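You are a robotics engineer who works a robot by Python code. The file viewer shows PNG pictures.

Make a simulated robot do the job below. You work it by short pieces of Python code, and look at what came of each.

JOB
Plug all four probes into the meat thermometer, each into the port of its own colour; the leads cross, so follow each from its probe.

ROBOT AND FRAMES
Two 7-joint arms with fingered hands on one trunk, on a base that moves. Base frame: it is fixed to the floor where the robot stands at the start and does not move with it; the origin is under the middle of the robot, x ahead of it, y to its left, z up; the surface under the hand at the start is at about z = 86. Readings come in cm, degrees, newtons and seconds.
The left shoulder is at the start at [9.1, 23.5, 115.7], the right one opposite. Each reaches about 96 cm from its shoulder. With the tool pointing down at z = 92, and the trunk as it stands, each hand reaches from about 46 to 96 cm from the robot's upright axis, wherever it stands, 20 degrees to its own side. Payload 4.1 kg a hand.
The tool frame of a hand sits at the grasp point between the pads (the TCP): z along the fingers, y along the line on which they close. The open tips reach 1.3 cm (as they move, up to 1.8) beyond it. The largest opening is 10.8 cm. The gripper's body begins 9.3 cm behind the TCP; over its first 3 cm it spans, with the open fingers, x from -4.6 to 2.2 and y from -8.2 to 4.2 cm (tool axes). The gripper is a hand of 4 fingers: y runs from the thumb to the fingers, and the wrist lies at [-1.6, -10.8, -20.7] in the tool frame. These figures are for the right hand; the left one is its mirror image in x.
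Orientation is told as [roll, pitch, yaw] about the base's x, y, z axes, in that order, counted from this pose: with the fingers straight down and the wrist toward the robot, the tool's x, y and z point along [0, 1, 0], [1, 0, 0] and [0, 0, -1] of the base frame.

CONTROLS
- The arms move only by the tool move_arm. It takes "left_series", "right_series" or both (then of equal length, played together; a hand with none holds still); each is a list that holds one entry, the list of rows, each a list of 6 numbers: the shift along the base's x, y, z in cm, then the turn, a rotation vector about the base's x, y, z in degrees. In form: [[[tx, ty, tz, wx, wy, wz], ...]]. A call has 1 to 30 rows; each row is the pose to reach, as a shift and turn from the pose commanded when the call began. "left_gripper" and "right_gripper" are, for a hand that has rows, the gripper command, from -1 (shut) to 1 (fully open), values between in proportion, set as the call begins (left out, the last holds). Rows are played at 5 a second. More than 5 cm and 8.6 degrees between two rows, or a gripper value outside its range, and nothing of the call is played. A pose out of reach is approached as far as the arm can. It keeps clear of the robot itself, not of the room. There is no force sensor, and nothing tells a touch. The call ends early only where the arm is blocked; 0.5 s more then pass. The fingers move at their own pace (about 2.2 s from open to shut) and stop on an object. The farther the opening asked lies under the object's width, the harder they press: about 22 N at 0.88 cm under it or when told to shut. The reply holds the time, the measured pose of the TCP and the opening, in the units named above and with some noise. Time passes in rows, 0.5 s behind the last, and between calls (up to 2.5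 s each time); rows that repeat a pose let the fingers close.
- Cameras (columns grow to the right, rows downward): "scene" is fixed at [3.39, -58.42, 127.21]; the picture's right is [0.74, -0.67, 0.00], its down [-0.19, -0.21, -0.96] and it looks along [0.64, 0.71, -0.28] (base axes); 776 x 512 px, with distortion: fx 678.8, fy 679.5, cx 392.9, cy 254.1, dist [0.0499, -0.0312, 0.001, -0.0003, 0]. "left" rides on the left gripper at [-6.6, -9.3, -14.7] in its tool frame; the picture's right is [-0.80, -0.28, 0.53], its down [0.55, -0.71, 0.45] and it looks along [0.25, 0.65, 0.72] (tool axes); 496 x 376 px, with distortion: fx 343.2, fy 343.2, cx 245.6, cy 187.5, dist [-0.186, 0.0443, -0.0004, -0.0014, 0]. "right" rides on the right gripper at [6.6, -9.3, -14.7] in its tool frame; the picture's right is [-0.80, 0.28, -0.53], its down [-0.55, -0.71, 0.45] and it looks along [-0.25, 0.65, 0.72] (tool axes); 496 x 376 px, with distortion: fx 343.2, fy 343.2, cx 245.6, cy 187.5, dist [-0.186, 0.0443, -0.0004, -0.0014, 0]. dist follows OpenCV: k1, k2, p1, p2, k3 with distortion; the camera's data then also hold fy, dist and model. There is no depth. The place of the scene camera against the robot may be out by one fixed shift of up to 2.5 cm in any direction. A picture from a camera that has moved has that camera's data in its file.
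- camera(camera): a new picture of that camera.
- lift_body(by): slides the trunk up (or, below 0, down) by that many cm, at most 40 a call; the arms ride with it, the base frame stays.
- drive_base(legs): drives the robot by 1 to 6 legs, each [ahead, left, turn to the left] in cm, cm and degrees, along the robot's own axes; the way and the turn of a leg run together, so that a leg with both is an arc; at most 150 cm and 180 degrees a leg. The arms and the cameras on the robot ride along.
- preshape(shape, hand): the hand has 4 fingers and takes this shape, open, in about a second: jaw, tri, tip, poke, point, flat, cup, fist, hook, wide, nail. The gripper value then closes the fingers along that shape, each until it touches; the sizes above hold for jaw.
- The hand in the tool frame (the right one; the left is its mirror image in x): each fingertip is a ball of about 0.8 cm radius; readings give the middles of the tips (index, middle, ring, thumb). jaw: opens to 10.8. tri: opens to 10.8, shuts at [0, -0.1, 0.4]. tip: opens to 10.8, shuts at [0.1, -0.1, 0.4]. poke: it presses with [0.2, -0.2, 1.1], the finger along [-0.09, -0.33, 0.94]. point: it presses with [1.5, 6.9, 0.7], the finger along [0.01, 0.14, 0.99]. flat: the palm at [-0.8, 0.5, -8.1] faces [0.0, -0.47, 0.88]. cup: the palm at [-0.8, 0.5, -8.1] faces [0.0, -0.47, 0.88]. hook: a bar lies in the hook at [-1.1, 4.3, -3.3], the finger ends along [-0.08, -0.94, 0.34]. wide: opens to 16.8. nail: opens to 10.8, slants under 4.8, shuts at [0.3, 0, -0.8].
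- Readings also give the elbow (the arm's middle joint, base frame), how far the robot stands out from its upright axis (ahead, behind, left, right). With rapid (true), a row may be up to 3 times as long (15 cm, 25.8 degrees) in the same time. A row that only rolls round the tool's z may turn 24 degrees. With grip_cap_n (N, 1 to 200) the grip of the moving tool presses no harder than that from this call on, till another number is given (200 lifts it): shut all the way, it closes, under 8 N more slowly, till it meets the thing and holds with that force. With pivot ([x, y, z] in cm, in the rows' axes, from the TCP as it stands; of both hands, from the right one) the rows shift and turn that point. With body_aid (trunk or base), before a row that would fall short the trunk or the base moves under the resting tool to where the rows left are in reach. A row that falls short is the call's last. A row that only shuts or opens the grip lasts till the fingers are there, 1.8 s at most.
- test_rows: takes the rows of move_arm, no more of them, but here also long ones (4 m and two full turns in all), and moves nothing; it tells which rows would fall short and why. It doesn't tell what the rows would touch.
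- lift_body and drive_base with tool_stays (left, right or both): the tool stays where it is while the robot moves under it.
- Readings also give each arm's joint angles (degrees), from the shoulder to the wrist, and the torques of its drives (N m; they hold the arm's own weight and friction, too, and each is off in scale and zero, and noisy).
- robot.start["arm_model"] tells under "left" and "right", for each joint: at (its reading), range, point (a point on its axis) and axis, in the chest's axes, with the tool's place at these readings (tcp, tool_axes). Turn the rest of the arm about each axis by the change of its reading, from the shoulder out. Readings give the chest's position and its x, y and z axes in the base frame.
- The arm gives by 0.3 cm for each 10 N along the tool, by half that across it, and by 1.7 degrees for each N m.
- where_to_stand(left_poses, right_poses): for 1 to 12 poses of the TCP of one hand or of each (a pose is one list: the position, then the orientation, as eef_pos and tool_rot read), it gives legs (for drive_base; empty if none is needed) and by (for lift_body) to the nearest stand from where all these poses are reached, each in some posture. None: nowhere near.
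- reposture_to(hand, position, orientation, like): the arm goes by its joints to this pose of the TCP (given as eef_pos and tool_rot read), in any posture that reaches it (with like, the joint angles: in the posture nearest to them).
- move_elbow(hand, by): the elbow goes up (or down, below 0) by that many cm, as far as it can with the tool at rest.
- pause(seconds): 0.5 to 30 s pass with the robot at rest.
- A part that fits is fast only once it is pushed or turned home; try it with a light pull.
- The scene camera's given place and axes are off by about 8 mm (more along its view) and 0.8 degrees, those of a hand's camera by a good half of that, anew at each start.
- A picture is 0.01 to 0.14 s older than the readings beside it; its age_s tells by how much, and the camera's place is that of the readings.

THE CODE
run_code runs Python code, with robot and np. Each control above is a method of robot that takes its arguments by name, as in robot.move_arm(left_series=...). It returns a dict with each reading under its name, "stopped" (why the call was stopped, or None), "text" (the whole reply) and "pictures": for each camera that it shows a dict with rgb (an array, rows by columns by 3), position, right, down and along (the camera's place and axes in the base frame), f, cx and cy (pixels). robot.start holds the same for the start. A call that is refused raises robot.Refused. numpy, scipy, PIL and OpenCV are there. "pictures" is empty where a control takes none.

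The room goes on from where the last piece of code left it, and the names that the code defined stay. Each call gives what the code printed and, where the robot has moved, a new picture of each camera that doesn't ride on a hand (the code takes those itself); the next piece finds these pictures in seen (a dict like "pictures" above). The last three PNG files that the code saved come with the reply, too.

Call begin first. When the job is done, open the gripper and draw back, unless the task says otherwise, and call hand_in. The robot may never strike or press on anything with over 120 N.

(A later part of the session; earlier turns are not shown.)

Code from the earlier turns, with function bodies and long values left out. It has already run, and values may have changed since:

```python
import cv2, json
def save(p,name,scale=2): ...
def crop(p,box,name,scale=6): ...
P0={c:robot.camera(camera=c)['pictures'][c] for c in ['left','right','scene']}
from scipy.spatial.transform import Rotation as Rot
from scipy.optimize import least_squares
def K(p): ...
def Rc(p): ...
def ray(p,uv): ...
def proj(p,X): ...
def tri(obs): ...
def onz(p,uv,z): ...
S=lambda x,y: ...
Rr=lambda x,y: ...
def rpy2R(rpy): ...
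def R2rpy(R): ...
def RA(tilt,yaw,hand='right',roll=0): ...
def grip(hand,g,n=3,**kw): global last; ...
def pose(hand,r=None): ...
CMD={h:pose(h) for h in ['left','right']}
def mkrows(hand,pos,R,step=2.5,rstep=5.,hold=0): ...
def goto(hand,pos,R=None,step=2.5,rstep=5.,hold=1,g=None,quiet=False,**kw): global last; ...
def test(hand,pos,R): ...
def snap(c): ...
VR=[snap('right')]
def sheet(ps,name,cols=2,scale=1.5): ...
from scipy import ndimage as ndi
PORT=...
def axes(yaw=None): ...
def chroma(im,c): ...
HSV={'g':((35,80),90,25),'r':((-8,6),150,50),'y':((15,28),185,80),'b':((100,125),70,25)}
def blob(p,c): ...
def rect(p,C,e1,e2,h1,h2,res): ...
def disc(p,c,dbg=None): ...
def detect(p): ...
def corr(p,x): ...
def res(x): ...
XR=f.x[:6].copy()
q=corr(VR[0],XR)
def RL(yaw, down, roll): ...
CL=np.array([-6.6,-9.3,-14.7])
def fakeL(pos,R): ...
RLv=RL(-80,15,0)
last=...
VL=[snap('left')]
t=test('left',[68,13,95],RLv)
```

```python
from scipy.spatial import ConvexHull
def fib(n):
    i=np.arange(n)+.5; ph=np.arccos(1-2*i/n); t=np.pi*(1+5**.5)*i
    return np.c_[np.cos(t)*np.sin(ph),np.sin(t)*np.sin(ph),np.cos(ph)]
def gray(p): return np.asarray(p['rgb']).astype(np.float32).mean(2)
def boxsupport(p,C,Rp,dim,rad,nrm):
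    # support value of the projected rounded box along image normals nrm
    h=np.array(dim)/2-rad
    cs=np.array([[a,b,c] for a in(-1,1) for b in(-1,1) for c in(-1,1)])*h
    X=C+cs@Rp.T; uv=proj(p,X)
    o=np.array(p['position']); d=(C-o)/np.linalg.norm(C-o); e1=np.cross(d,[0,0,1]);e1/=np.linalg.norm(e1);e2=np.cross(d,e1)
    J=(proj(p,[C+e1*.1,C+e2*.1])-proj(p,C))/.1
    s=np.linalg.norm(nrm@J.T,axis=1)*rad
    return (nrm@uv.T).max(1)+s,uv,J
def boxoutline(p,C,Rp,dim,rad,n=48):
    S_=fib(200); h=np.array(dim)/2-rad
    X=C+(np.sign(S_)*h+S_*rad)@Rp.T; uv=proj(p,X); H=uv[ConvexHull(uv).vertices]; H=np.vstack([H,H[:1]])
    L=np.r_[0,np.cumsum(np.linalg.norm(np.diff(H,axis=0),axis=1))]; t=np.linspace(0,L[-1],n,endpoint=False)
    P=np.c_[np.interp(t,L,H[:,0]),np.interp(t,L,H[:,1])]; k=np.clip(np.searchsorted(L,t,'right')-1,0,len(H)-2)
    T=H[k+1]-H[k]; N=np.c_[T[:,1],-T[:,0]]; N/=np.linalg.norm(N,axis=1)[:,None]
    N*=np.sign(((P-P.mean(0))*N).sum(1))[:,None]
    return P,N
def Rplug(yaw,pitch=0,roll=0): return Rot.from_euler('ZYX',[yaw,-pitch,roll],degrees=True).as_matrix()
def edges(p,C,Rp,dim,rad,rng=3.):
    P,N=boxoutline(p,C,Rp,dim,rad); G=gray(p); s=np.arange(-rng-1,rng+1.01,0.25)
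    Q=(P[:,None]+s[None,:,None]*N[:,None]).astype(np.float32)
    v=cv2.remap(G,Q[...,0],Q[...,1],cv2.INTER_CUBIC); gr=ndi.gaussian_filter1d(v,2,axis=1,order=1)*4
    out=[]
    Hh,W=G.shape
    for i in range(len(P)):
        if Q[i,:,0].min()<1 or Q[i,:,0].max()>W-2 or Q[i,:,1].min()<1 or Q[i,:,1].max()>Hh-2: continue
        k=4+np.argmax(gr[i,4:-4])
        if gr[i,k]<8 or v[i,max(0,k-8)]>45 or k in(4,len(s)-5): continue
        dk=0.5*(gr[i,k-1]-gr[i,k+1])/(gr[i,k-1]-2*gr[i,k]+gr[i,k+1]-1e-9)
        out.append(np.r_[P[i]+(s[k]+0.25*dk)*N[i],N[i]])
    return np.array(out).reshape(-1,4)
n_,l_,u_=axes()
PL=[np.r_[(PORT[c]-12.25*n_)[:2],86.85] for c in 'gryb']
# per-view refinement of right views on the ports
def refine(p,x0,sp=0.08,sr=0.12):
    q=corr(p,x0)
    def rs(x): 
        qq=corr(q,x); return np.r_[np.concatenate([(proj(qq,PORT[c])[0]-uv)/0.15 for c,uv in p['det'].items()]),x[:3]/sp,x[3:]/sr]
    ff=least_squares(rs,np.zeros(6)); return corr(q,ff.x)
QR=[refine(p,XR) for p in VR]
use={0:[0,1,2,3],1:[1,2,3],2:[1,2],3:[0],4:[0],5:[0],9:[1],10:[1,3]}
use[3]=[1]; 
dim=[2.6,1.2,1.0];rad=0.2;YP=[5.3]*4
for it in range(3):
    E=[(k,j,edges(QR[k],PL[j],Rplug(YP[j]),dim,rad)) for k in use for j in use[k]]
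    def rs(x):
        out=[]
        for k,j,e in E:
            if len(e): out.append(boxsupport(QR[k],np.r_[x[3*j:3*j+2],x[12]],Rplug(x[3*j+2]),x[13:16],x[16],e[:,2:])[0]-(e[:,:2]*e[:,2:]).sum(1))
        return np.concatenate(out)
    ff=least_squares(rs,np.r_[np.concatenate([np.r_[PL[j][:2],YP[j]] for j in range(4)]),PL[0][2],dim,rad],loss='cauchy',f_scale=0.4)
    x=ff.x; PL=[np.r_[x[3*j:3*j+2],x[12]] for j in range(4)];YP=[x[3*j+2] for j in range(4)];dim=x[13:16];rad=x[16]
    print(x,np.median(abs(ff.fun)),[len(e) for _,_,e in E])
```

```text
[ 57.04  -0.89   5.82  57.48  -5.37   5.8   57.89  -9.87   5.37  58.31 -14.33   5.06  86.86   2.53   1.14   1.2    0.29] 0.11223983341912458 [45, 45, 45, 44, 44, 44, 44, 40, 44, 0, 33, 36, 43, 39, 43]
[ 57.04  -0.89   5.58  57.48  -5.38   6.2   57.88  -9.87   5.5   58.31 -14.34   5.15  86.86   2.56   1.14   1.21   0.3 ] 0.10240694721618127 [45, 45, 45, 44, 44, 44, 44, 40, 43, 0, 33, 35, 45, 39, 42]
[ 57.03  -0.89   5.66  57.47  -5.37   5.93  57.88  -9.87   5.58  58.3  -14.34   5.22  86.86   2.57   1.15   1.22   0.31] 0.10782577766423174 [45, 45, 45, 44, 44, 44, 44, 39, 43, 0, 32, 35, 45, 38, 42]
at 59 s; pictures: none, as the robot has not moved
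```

```python
DIM=np.array([2.58,1.17,1.2]);RAD=0.29
def register(p,x0,plugs=range(4),sp=1.5,sr=1.0,its=3,cols='gryb'):
    x=np.array(x0,float)
    for it in range(its):
        q=corr(p,x); det={}
        for c in cols:
            d=disc(q,c)
            if d is not None and d[2]<0.15: det[c]=d[0]
        E=[(j,edges(q,PL[j],Rplug(YP[j]),DIM,RAD,rng=3)) for j in plugs]
        def rs(x):
            q=corr(p,x); out=[(proj(q,PORT[c])[0]-uv)*3 for c,uv in det.items()]
            for j,e in E:
                if len(e): out.append(boxsupport(q,PL[j],Rplug(YP[j]),DIM,RAD,e[:,2:])[0]-(e[:,:2]*e[:,2:]).sum(1))
            return np.concatenate(out+[x[:3]/sp*.3,x[3:]/sr*.3])
        ff=least_squares(rs,x,loss='soft_l1',f_scale=0.4); x=ff.x
        print(x,list(det),ff.fun[:2*len(det)]/3,np.median(abs(ff.fun)),[len(e) for _,e in E])
    return x
def initfit(p,obs,sp=1.0,sr=1.0):
    ff=least_squares(lambda x:np.r_[np.concatenate([proj(corr(p,x),X)[0]-uv for X,uv in obs]),x[:3]/sp*.5,x[3:]/sr*.5],np.zeros(6)); print(ff.x,ff.fun); return ff.x
TAIL=[PL[j]-2.3*n_ for j in range(4)]
XS=initfit(P0['scene'],[(PORT[c],S(*s)) for c,s in zip('gryb',[(538,446),(698,498),(871,556),(1055,619)])]+[(TAIL[j],S(*s)) for j,s in enumerate([(103,800),(270,867),(445,945),(635,1028)])],2,1)
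XS=register(P0['scene'],XS)
h=lambda x,y:((x+.5)/2-.5,(y+.5)/2-.5)
XL=initfit(VL[1],[(PORT['g'],h(598,444)),(PORT['r'],h(599,406)),(PORT['y'],h(601,377)),(TAIL[0],h(928,334)),(TAIL[1],h(890,309)),(TAIL[3],h(833,274))],.4,.5)
HSV['g']=((30,80),70,25);HSV['r']=((-8,9),120,50);HSV['y']=((15,28),160,80)
XL=register(VL[1],XL,sp=.4,sr=.5,cols='gry')
```

```text
[ 0.26  0.88  0.38  0.37  1.04 -0.18] [ 0.04 -0.02  0.16  0.16 -0.04  0.02 -0.09 -0.27  0.19 -0.34 -0.19  0.28  0.02  0.13 -0.05  0.03  0.06  0.22  0.1   0.19  0.52 -0.09]
[ 0.58  0.39  0.86  0.06  0.9  -0.01] ['g', 'r', 'y', 'b'] [ 0.05 -0.1  -0.06 -0.07 -0.    0.1   0.05  0.23] 0.1299029220670036 [45, 46, 46, 45]
[0.67 0.45 0.93 0.09 0.85 0.03] ['g', 'r', 'y', 'b'] [ 0.02 -0.12 -0.07 -0.11  0.01  0.05  0.09  0.16] 0.1401844322863326 [47, 47, 46, 47]
[0.66 0.44 0.93 0.09 0.86 0.03] ['g', 'r', 'y', 'b'] [ 0.02 -0.12 -0.07 -0.11  0.01  0.05  0.08  0.16] 0.1340631419054148 [47, 46, 46, 47]
[-0.2   0.19  0.37  0.05  0.57 -0.38] [-0.3  -0.2   0.33  0.23  0.12  0.29 -0.01  0.14 -0.5  -0.04  0.46 -0.43 -0.25  0.24  0.46  0.05  0.57 -0.38]
[-0.24  0.17  0.44 -0.11  0.54 -0.23] ['g', 'r'] [ 0.18 -1.24  0.28 -0.98] 0.41906109922854284 [43, 44, 44, 45]
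[-0.18  0.15  0.46 -0.09  0.47 -0.12] ['g', 'r'] [ 0.14 -0.93  0.24 -0.76] 0.43127624843694434 [43, 44, 45, 44]
[-0.16  0.14  0.46 -0.09  0.44 -0.07] ['g', 'r'] [ 0.14 -0.78  0.25 -0.66] 0.4255480746092246 [43, 44, 45, 44]
at 59 s; pictures: none, as the robot has not moved
```

```python
class V:
    def __init__(s,p,C,half=4.,N=600,gain=1.5,gamma=0.8):
        s.p=p;s.o=np.array(p['position'],float);d=np.array(C,float)-s.o;s.D=np.linalg.norm(d);s.d=d/s.D
        s.e1=np.cross(s.d,[0,0,1]);s.e1/=np.linalg.norm(s.e1);s.e2=np.cross(s.d,s.e1);s.res=2*half/N;s.N=N;s.C=np.array(C,float)
        a=(np.arange(N)-N/2)*s.res;A,B=np.meshgrid(a,a)
        a2=np.linspace(a[0],a[-1],61);A2,B2=np.meshgrid(a2,a2)
        uv=proj(p,(s.C+A2[...,None]*s.e1+B2[...,None]*s.e2).reshape(-1,3)).reshape(61,61,2)
        ii=np.linspace(0,60,N);I,J=np.meshgrid(ii,ii,indexing='ij')
        m=[ndi.map_coordinates(uv[...,k],[I,J],order=1).astype(np.float32) for k in(0,1)]
        s.raw=cv2.remap(np.asarray(p['rgb']).astype(np.float32),m[0],m[1],cv2.INTER_CUBIC)
        s.im=np.clip(255*(np.clip(s.raw*gain,0,255)/255)**gamma,0,255).astype(np.uint8).copy()
    def px(s,X):
        Y=np.atleast_2d(X)-s.o;z=Y@s.d;return np.c_[Y@s.e1,Y@s.e2]*s.D/z[:,None]/s.res+s.N/2
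    def ray(s,x,y):
        d=s.C+(x-s.N/2)*s.res*s.e1+(y-s.N/2)*s.res*s.e2-s.o;return s.o,d/np.linalg.norm(d)
    def line(s,X,col=(0,255,255),closed=False):
        cv2.polylines(s.im,[np.round(s.px(X)*16).astype(np.int32)],closed,col,1,cv2.LINE_AA,4)
    def hull(s,X,col=(0,255,255)):
        X=np.array(X);s.line(X[ConvexHull(s.px(X)).vertices],col,True)
    def dot(s,X,col=(255,0,255),r=2):
        for q in s.px(X): cv2.circle(s.im,tuple(np.round(q).astype(int).tolist()),r,col,-1)
    def ports(s):
        n,l,u=axes();th=np.linspace(0,2*np.pi,40)
        for c in 'gryb':
            s.line(PORT[c]+1.3*(np.cos(th)[:,None]*l+np.sin(th)[:,None]*u),(255,255,255),True);s.dot(PORT[c],(255,255,255),1)
    def plug(s,C,Rp,col=(0,255,255)):
        S_=fib(200);s.hull(C+(np.sign(S_)*(DIM/2-RAD)+S_*RAD)@Rp.T,col)
        th=np.linspace(0,2*np.pi,16);ring=lambda x,r:np.c_[np.full(16,x),r*np.cos(th),r*np.sin(th)]
        s.hull(C+np.vstack([ring(1.3,.175),ring(PIN-.15,.175),ring(PIN,.06)])@Rp.T,col)
        s.hull(C+np.vstack([ring(-1.3,.38),ring(-2.3,.25)])@Rp.T,col)
    def tips(s,r=None,col=(255,255,0)):
        r=r or last;p,R=pose('right',r)
        for i in(0,3): s.hull(p+R@np.array(r['right_fingertips'][i])+fib(150)*.75,col)
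PIN=2.7
def tile(vs,name='a.png',cols=3):
    sheet([{'rgb':v.im} for v in vs],name,min(cols,len(vs)),1)
def cams():
    global CAM
    CAM={'right':corr(snap('right'),XR),'left':corr(snap('left'),XL),'scene':corr(snap('scene'),XS)};return CAM
TILT=40;RG=RA(TILT,5.4)
TIPC=np.array([0.05,0,0.38])
def tcp_for(P,R=None): return np.array(P)-(RG if R is None else R)@TIPC
goto('right',tcp_for(PL[0]+[0,0,6]),RG,hold=2)
goto('right',tcp_for(PL[0]+[0,0,2.5]),RG,step=1,hold=3,g=-0.5)
print(last['right_fingertips'])
cams();vs=[]
for c in CAM:
    v=V(CAM[c],PL[0]+[0,0,1.5],5,550);v.tips()
    for j in range(2): v.plug(PL[j],Rplug(YP[j]))
    vs.append(v)
for c in CAM:
    v=V(CAM[c],PORT['r'],6,550);v.ports();vs.append(v)
tile(vs)
```

```text
right at [56.79 -0.87 92.74] err [ 0.04  0.05 -0.38] [-0.38 -0.24  0.  ] w 3.02 q [112.3, 17.1, -107.9, 100.2, -103.6, 95.6, 22.2]
right at [56.76 -0.94 89.43] err [ 0.01 -0.02 -0.19] [-0.28 -0.23  0.  ] w 2.67 q [109.2, 14.7, -109.7, 98.7, -105.9, 94.7, 24.1]
[[0.03, 2.17, 0.49], [-0.88, -0.42, -5.04], [-2.72, -0.79, -5.92], [-0.14, -2.25, 0.29]]
at 62 s; pictures: scene, a.png
```

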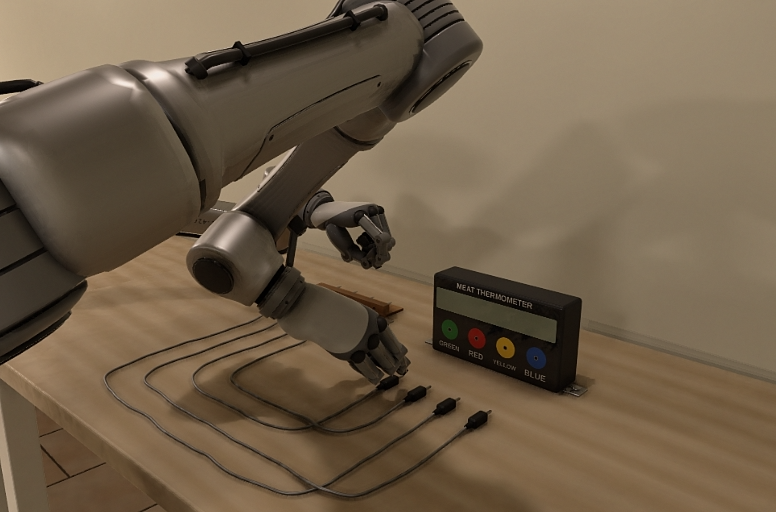

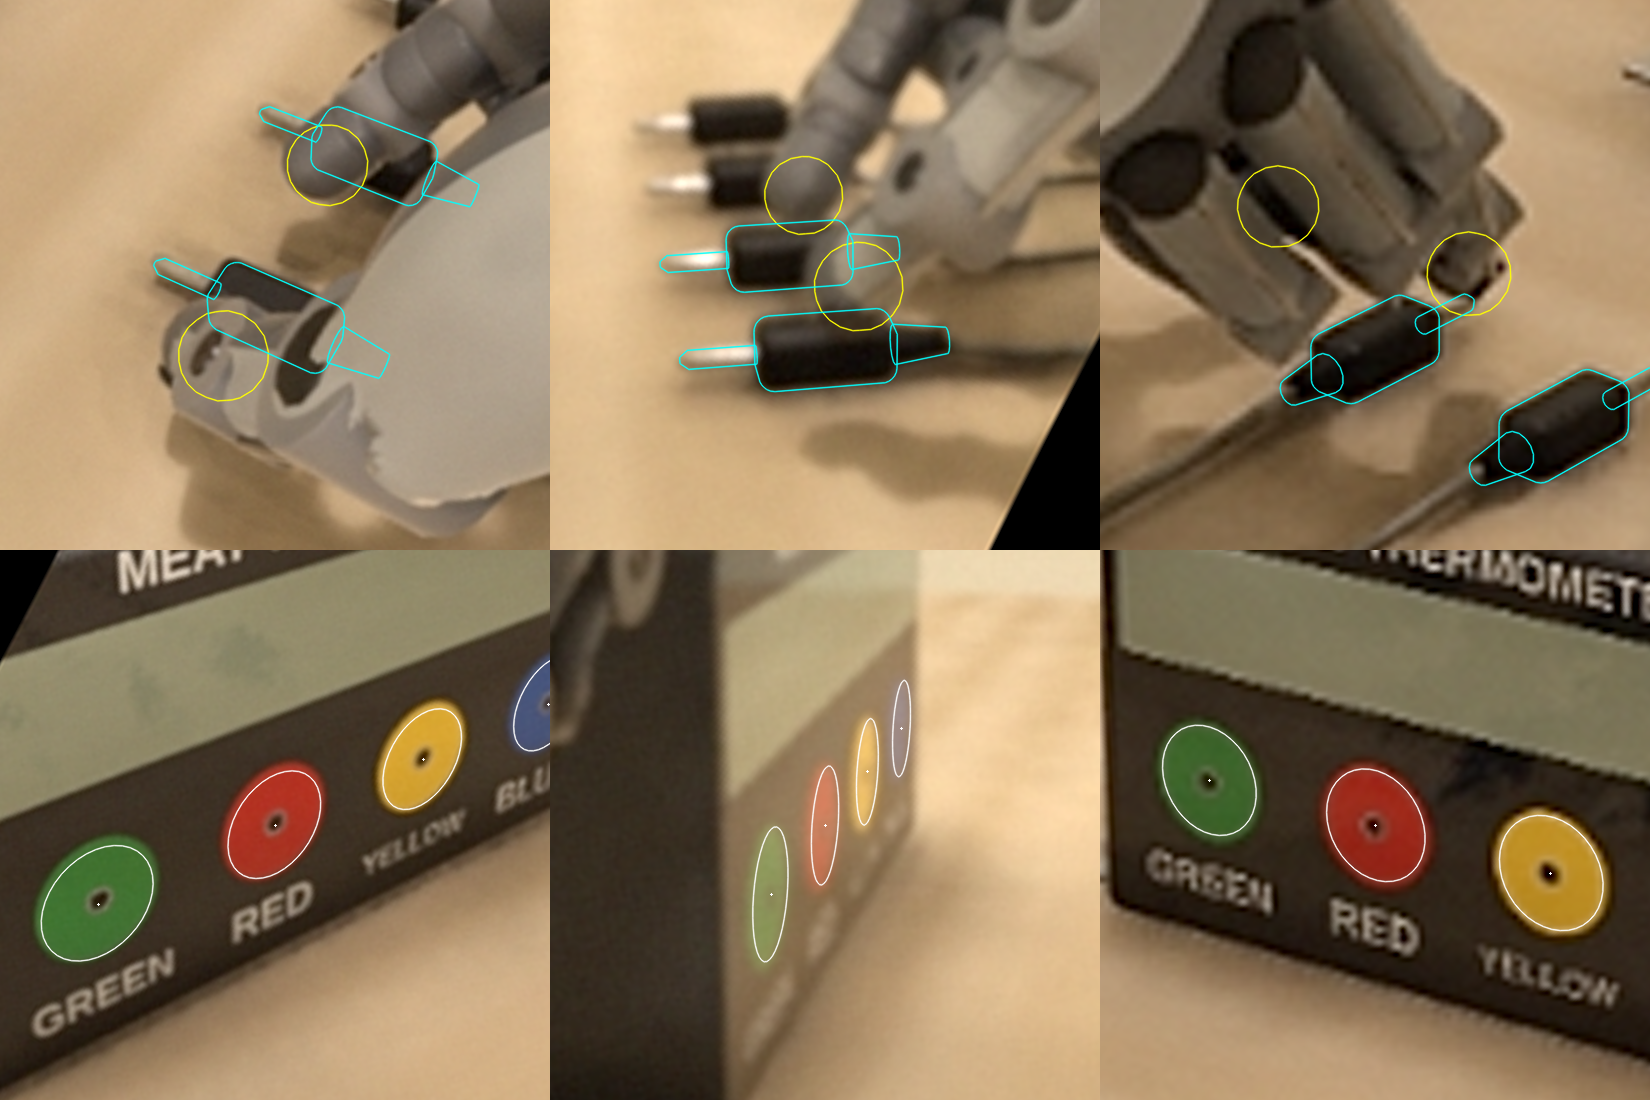

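```python
TILT=28;RG=RA(TILT,5.4)
goto('right',tcp_for(PL[0]+[0,0,5]),RG,hold=1)
goto('right',tcp_for([63,-0.4,92]),RG,hold=3)
cams();vs=[]
p,R=pose('right')
for c in ['left','scene']:
    v=V(CAM[c],p+R@np.array([-1,0,-2.5]),7,800);v.tips()
    for xx in(-1,-2.8):
      for yy in (2,3,4):
        v.line([p+R@np.array([xx,yy,z]) for z in(-1,-2,-3)],(255,0,0) if xx==-1 else (0,255,0)); v.dot([p+R@np.array([xx,yy,z]) for z in(-1,-2,-3)])
    vs.append(v)
tile(vs);save(CAM['right'],'b.png')
```

```text
right at [56.53 -0.84 92.11] err [-0.28  0.08 -0.06] [-0.1  -0.01 -0.1 ] w 2.67 q [111.0, 19.5, -106.5, 95.1, -96.5, 93.4, 8.4]
right at [62.74 -0.46 92.22] err [-0.04 -0.04 -0.09] [-0.09 -0.11 -0.1 ] w 2.67 q [109.6, 19.2, -107.2, 84.6, -98.2, 91.3, -1.2]
at 65 s; pictures: scene, a.png, b.png
```

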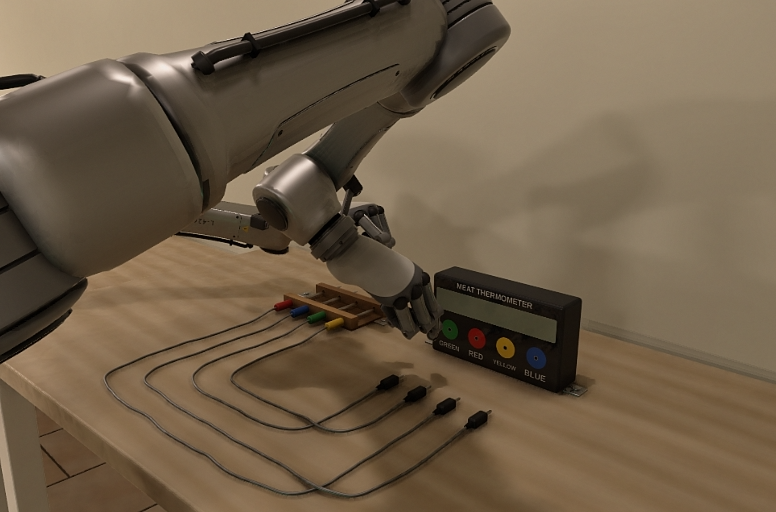

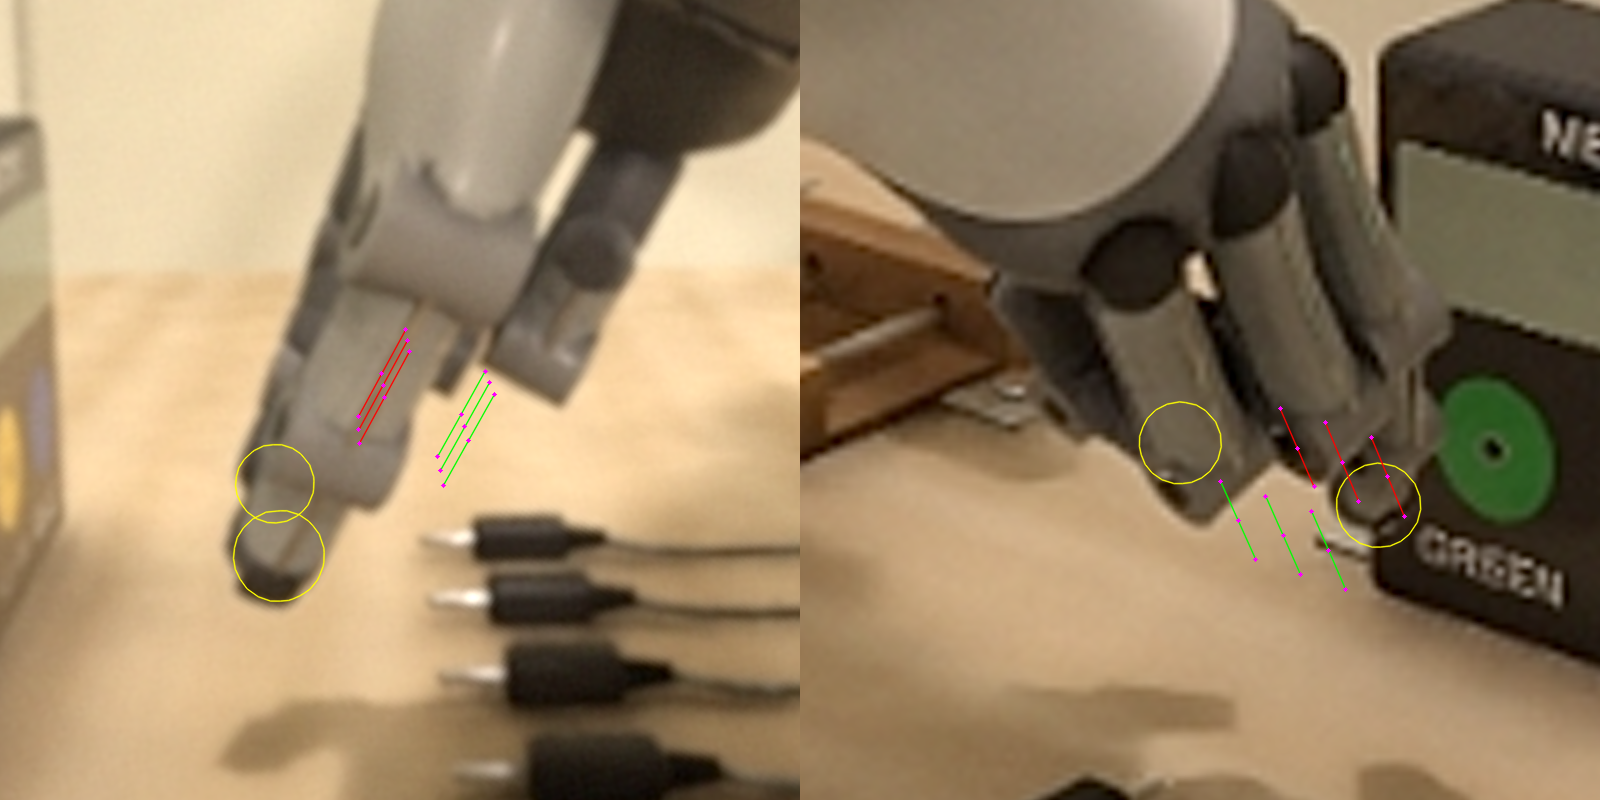

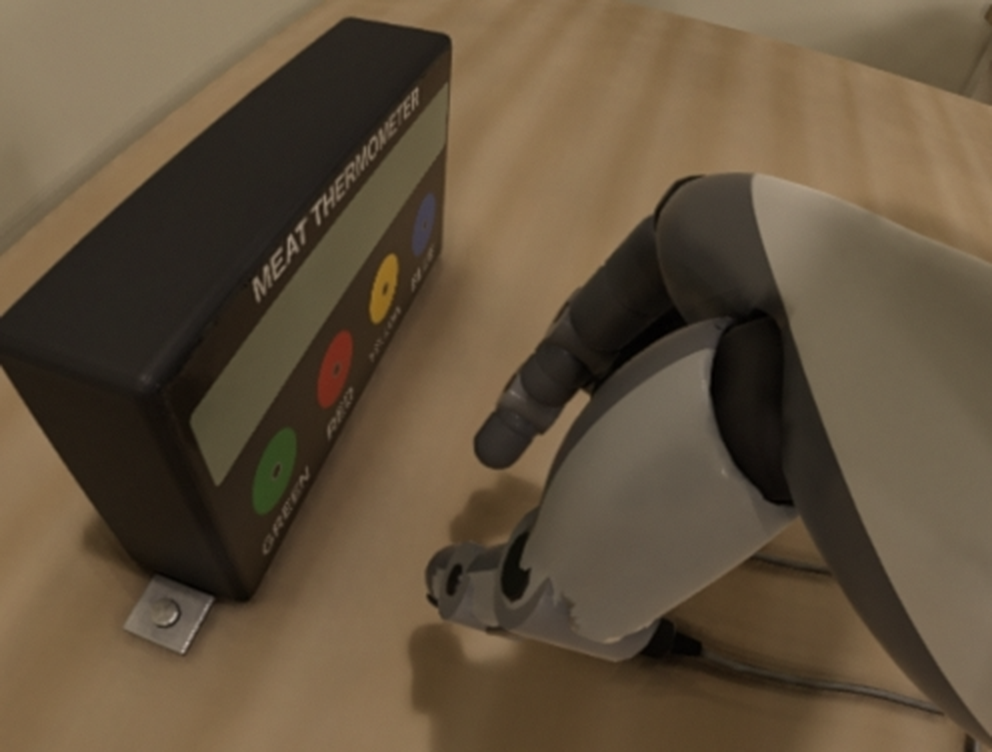

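```python
def servo(pos,R=None,tol=0.04,n=4,step=1.0,hand='right',quiet=False,**kw):
    R=RG if R is None else R; pos=np.array(pos,float)
    for i in range(n):
        p,Rm=pose(hand); e=pos-p; w=Rot.from_matrix(R@Rm.T).as_rotvec(degrees=True)
        if i and np.abs(e).max()<tol and np.abs(w).max()<0.3: break
        k=1 if i==0 else 0.8
        goto(hand,CMD[hand][0]+k*e,Rot.from_rotvec(k*w,degrees=True).as_matrix()@CMD[hand][1],step=step,hold=1,quiet=True,**kw)
        if last['stopped']: break
    p,Rm=pose(hand)
    if not quiet: print('servo',i,'at',p,'miss',p-pos,Rot.from_matrix(Rm@R.T).as_rotvec(degrees=True),'cmd-meas',CMD[hand][0]-p,'w',last[hand+'_gripper_width'])
def tipmid():
    p,R=pose('right');f=np.array(last['right_fingertips']);return p+R@(f[0]+f[3])/2
def look(C,half=3.5,plugs=(),tips=True,ports=False,name='a.png',N=550,more=None):
    global VS
    cams();VS={}
    for c in CAM:
        v=V(CAM[c],C,half,N)
        if tips: v.tips()
        if ports: v.ports()
        for Cp,Rp in plugs: v.plug(Cp,Rp)
        VS[c]=v
    raw=[V(CAM[c],C,half,N) for c in CAM]
    tile(list(VS.values())+raw,name)
TILT=33;RG=RA(TILT,5.4)
G=PL[0]-0.2*n_
goto('right',tcp_for(G+[0,0,4]),RG,hold=1)
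servo(tcp_for(G+[0,0,1.6]),n=2)
servo(tcp_for(G+[0,0,0.32]),step=0.4,n=2)
print(tipmid(),last['right_joint torques'])
look(G,plugs=[(PL[0],Rplug(YP[0]))])
```

```text
right at [56.51 -0.9  91.22] err [-0.08  0.04  0.07] [ 0.11 -0.09  0.3 ] w 2.67 q [110.7, 18.2, -107.5, 97.6, -100.4, 93.5, 15.1]
servo 1 at [56.51 -0.93 88.65] miss [-0.08  0.01 -0.1 ] [-0.1  -0.01  0.1 ] cmd-meas [ 0.05 -0.01  0.08] w 2.67
servo 1 at [56.55 -0.93 87.46] miss [-0.04  0.01 -0.01] [-0.1  -0.01  0.  ] cmd-meas [ 0.13 -0.02  0.11] w 2.67
[56.71 -0.88 87.1 ] [22.62, 9.94, 5.08, -0.59, 0.04, 0.76, -0.03]
at 70 s; pictures: scene, a.png
```

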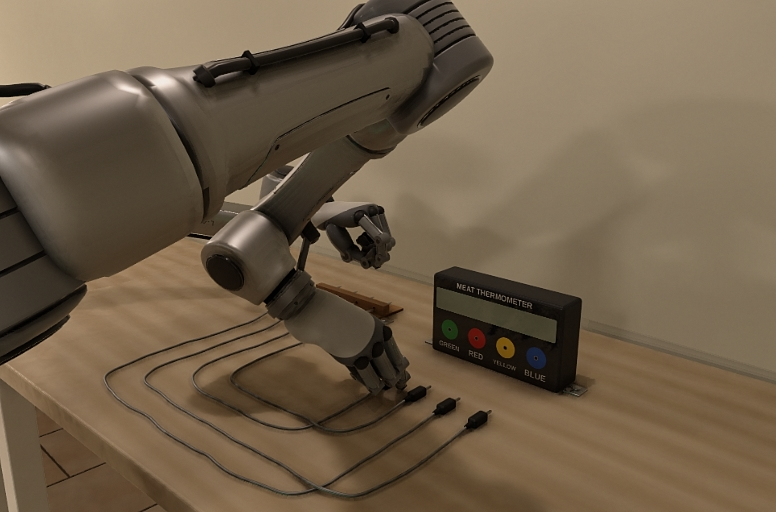

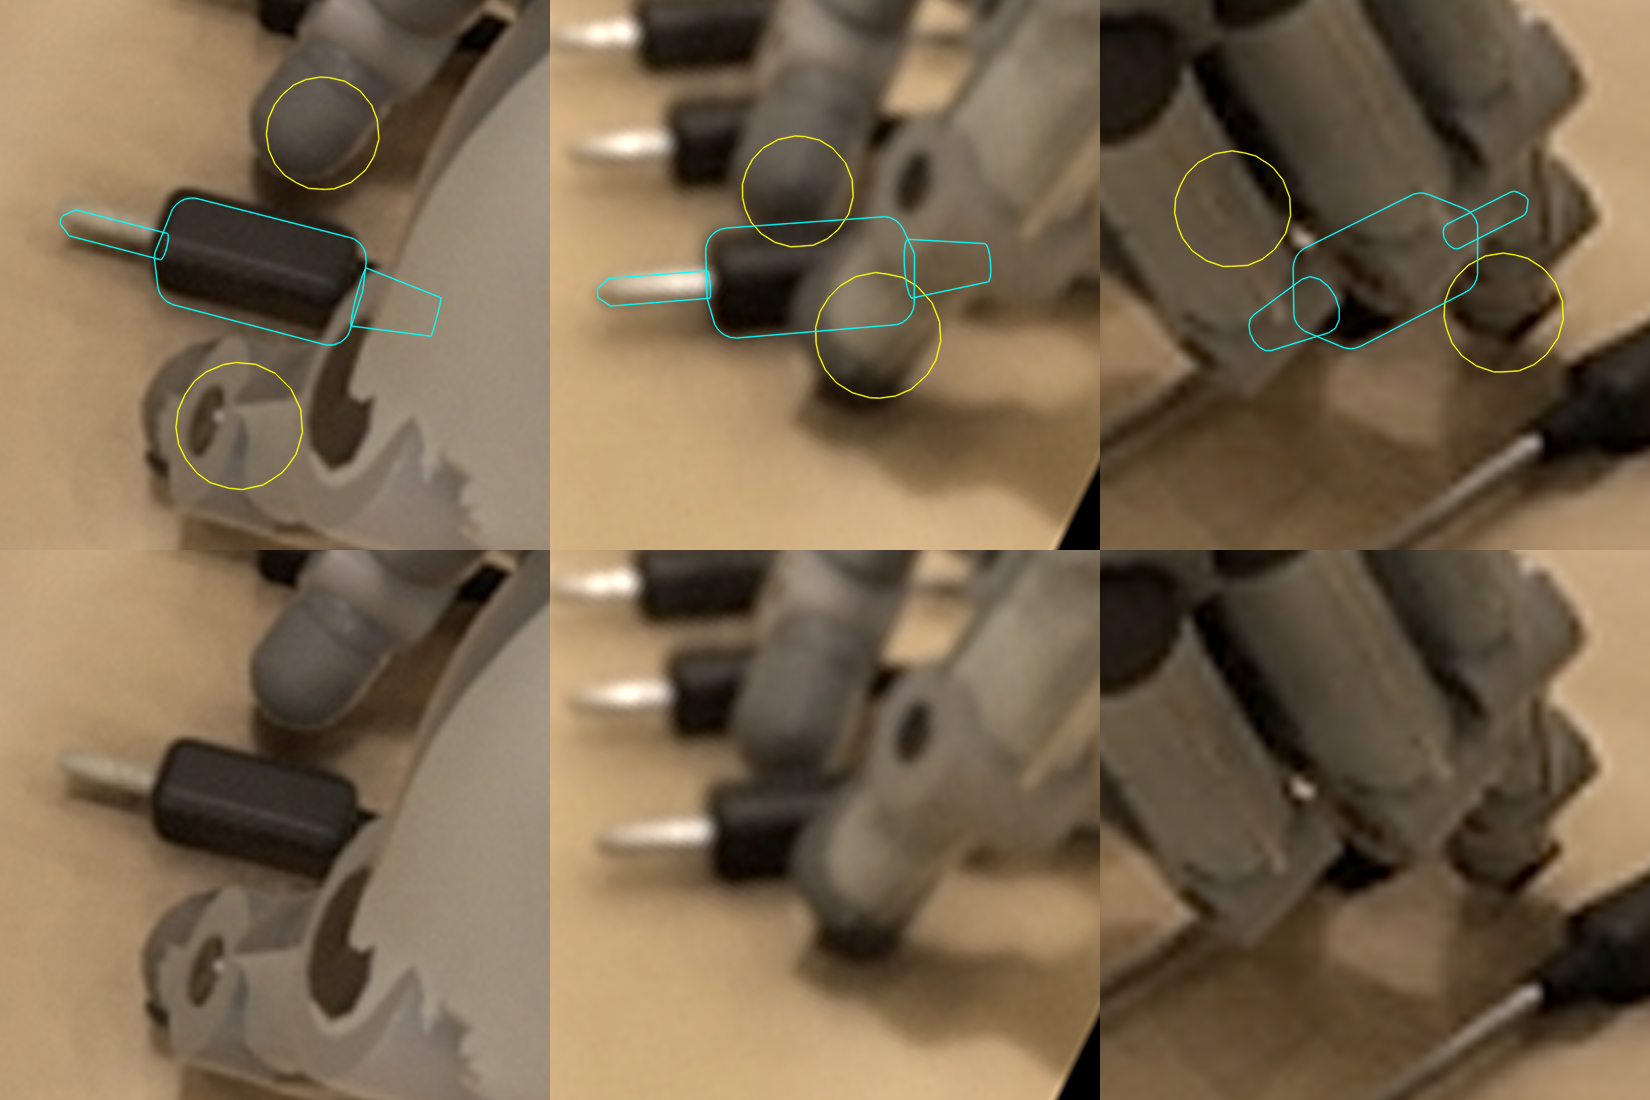

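```python
r=grip('right',-1,4,grip_cap_n=5);print(r['right_gripper_width'],r['right_fingertips'],r['right_eef_pos'])
r=grip('right',-1,4,grip_cap_n=20);print(r['right_gripper_width'],r['right_fingertips'],r['right_eef_pos'])
look(G,plugs=[(PL[0],Rplug(YP[0]))])
```

```text
0.69 [[0.15, 1.0, 0.46], [-0.95, -0.27, -6.09], [-2.71, -0.59, -6.91], [-0.03, -1.42, 0.31]] [56.55, -0.93, 87.47]
0.49 [[0.2, 0.98, 0.42], [-0.85, -0.29, -6.28], [-2.78, -0.44, -7.1], [-0.01, -1.26, 0.28]] [56.55, -0.93, 87.47]
at 73 s; pictures: scene, a.png
```

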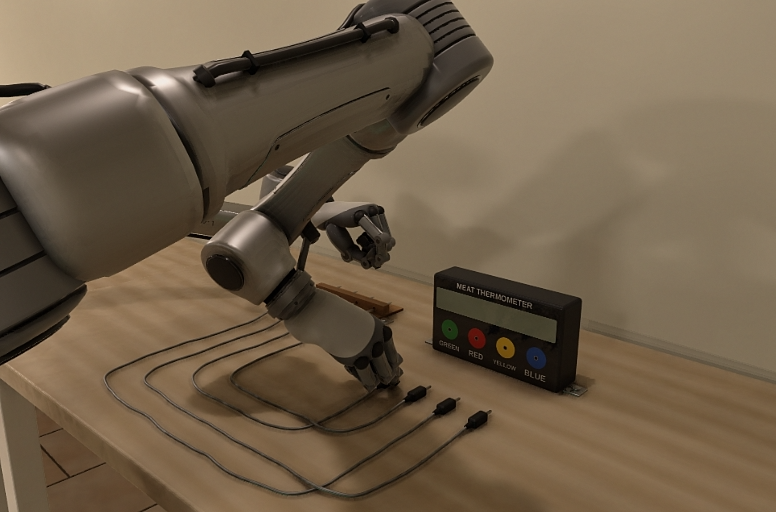

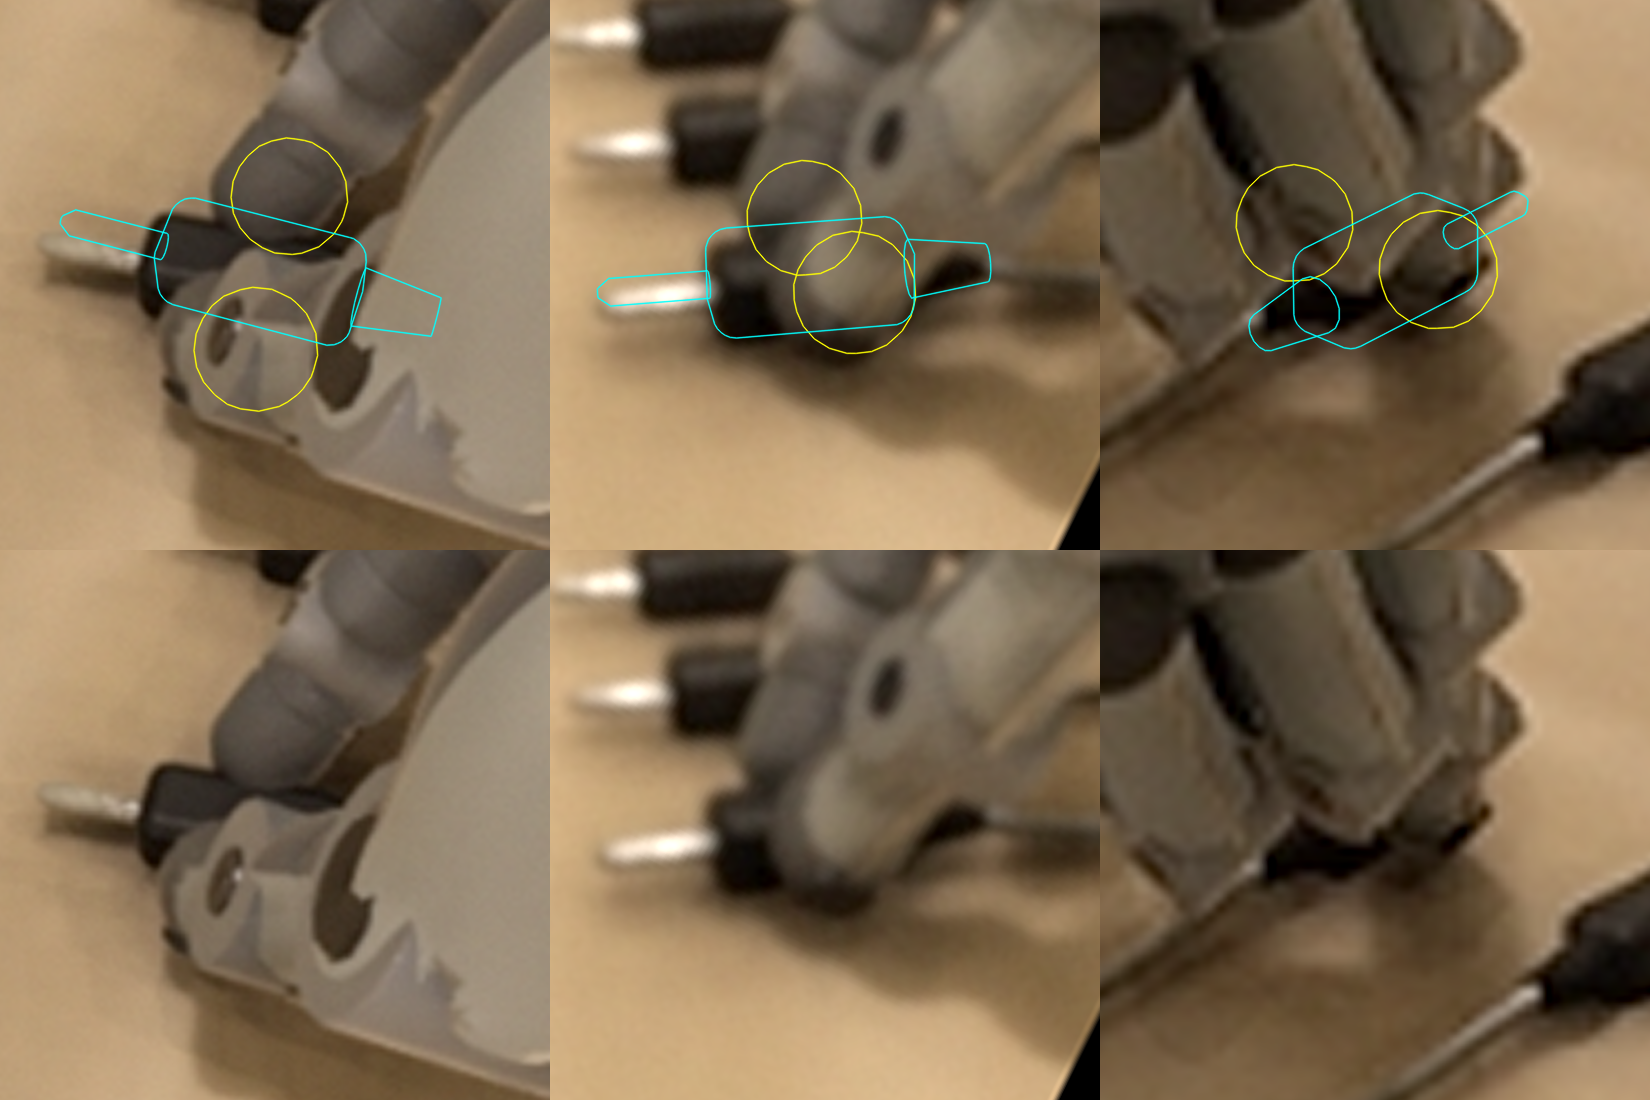

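```python
p,R=pose('right')
goto('right',CMD['right'][0]+[0.5,0.05,1.6],step=0.5,hold=0)
goto('right',CMD['right'][0]+[3.5,0.3,1.6],step=0.8,hold=2)
print(last['right_fingertips'])
look(tipmid()+0.7*n_,tips=False)
```

```text
right at [57.03 -0.81 89.15] err [-0.15  0.09 -0.02] [-0.25 -0.12 -0.  ] w 0.49 q [108.6, 16.6, -108.6, 95.5, -101.8, 92.7, 15.2]
right at [60.62 -0.5  90.66] err [-0.06  0.1  -0.11] [-0.25 -0.12 -0.  ] w 0.49 q [109.1, 17.7, -108.3, 90.3, -101.9, 91.6, 8.8]
[[0.2, 0.98, 0.42], [-0.85, -0.29, -6.28], [-2.78, -0.44, -7.1], [-0.01, -1.26, 0.28]]
at 76 s; pictures: scene, a.png
```

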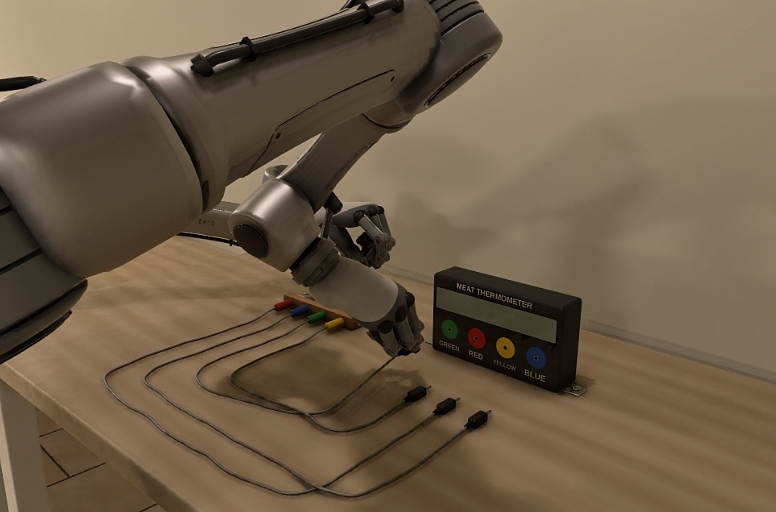

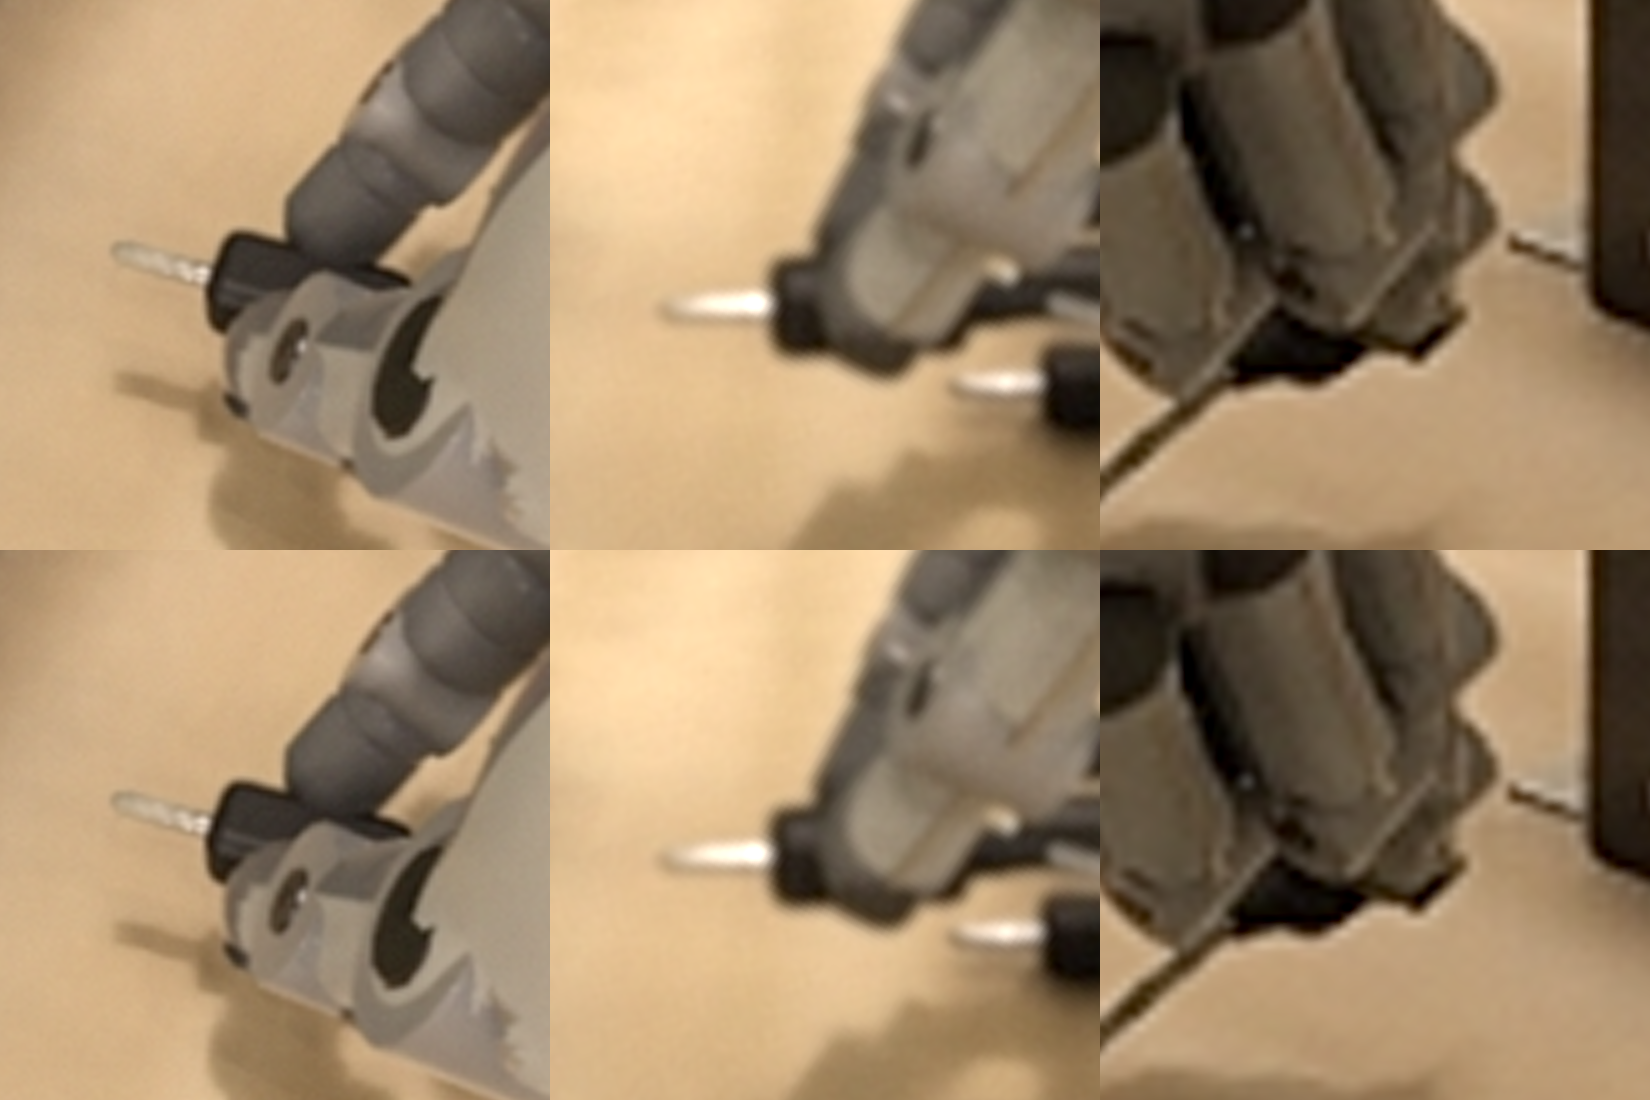

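```python
def trir(rs):
    A=np.zeros((3,3));b=np.zeros(3)
    for o,d in rs:
        M=np.eye(3)-np.outer(d,d);A+=M;b+=M@o
    X=np.linalg.solve(A,b);return X,[round(float(np.linalg.norm(np.cross(X-o,d))),3) for o,d in rs]
def discfit(p,cols='gryb',excl=None,verbose=True):
    # image shift (du,dv) that lays the model discs on the seen ones; returns shift
    n,l,u=axes();H,W=p['rgb'].shape[:2];th=np.linspace(0,2*np.pi,60,endpoint=False);SS=4
    circ=lambda c,r:PORT[c]+r*(np.cos(th)[:,None]*l+np.sin(th)[:,None]*u)
    def ras(uv):
        m=np.zeros((H*SS,W*SS),np.uint8);cv2.fillPoly(m,[np.round(((uv+.5)*SS-.5)*16).astype(np.int32)],255,cv2.LINE_8,4)
        return cv2.resize(m.astype(np.float32)/255,(W,H),interpolation=cv2.INTER_AREA)
    out={}
    im=np.asarray(p['rgb']).astype(np.float32); Y=im.mean(2,keepdims=True); ch=im-Y
    cov={c:ras(proj(p,circ(c,1.37)))-ras(proj(p,circ(c,0.28))) for c in 'gryb'}
    for c in cols:
        m=ndi.binary_dilation(cov[c]>.3,iterations=3)
        if excl is not None: m&=~excl
        ys,xs=np.nonzero(m)
        if len(xs)<60: continue
        y0,y1,x0,x1=max(ys.min()-10,0),ys.max()+10,max(xs.min()-10,0),xs.max()+10
        def rs(x):
            A=[np.ones(len(xs))]
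            for k in 'gryb':
                b=ndi.gaussian_filter(cov[k][y0:y1,x0:x1],abs(x[2]))
                a=ndi.map_coordinates(b,[ys-y0-x[1],xs-x0-x[0]],order=3,mode='nearest')
                if k==c or a.max()>.2: A.append(a)
            A=np.array(A).T;T=ch[ys,xs];co=np.linalg.lstsq(A,T,rcond=None)[0];return (A@co-T).ravel()
        ff=least_squares(rs,[0.01,0.01,1.2],loss='soft_l1',f_scale=2,diff_step=None,x_scale=1.,jac='3-point') if False else least_squares(lambda x:rs(x-10),[10,10,11.2],loss='soft_l1',f_scale=2,diff_step=2e-3)
        out[c]=ff.x[:2]-10
        if verbose: print(p.get('cam'),c,ff.x-10,round(float(np.std(ff.fun)),2))
    return out
tipX,e=trir([VS['right'].ray(112,250),VS['left'].ray(660-550,309)]);print(tipX,e)
baseX,e=trir([VS['right'].ray(208,275),VS['left'].ray(775-550,304)]);print(baseX,e)
d=tipX-baseX;print(np.linalg.norm(d),np.degrees(np.arctan2(d[1],d[0])),np.degrees(np.arcsin(d[2]/np.linalg.norm(d))))
for c in CAM: discfit(CAM[c])
discfit(corr(VL[1],XL));discfit(corr(VL[0],XL));
```

```text
[63.68  0.2  90.09] [0.056, 0.056]
[62.3   0.   90.14] [0.117, 0.117]
1.4005437888892396 8.252469083137754 -2.3978068757469337
right g [-1.41 -1.5   1.14] 1.16
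right r [-1.44 -1.58 -1.24] 1.91
right y [-1.4  -1.49  1.23] 1.71
right b [-1.37 -1.45  1.28] 1.07
left g [-0.21  0.77  1.54] 0.7
left r [-0.3   0.6   1.46] 0.83
left y [-0.26  0.61  1.47] 0.69
left b [-0.73  0.29  1.52] 1.75
scene g [-0.04  0.23  1.02] 0.59
scene r [0.06 0.09 1.07] 1.44
scene y [-0.03 -0.02  0.89] 1.72
scene b [ 0.01 -0.11  1.04] 0.83
left g [-0.15  0.77  1.47] 0.67
left r [-0.26  0.52  1.47] 0.85
left y [-0.19  0.51  1.48] 0.77
left b [-0.54  0.46  1.46] 1.65
left g [1.21 0.92 1.46] 0.6
left r [0.93 0.66 1.42] 0.96
left y [0.84 0.52 1.48] 0.57
left b [0.7  0.88 1.43] 1.42
at 76 s; pictures: none, as the robot has not moved
```

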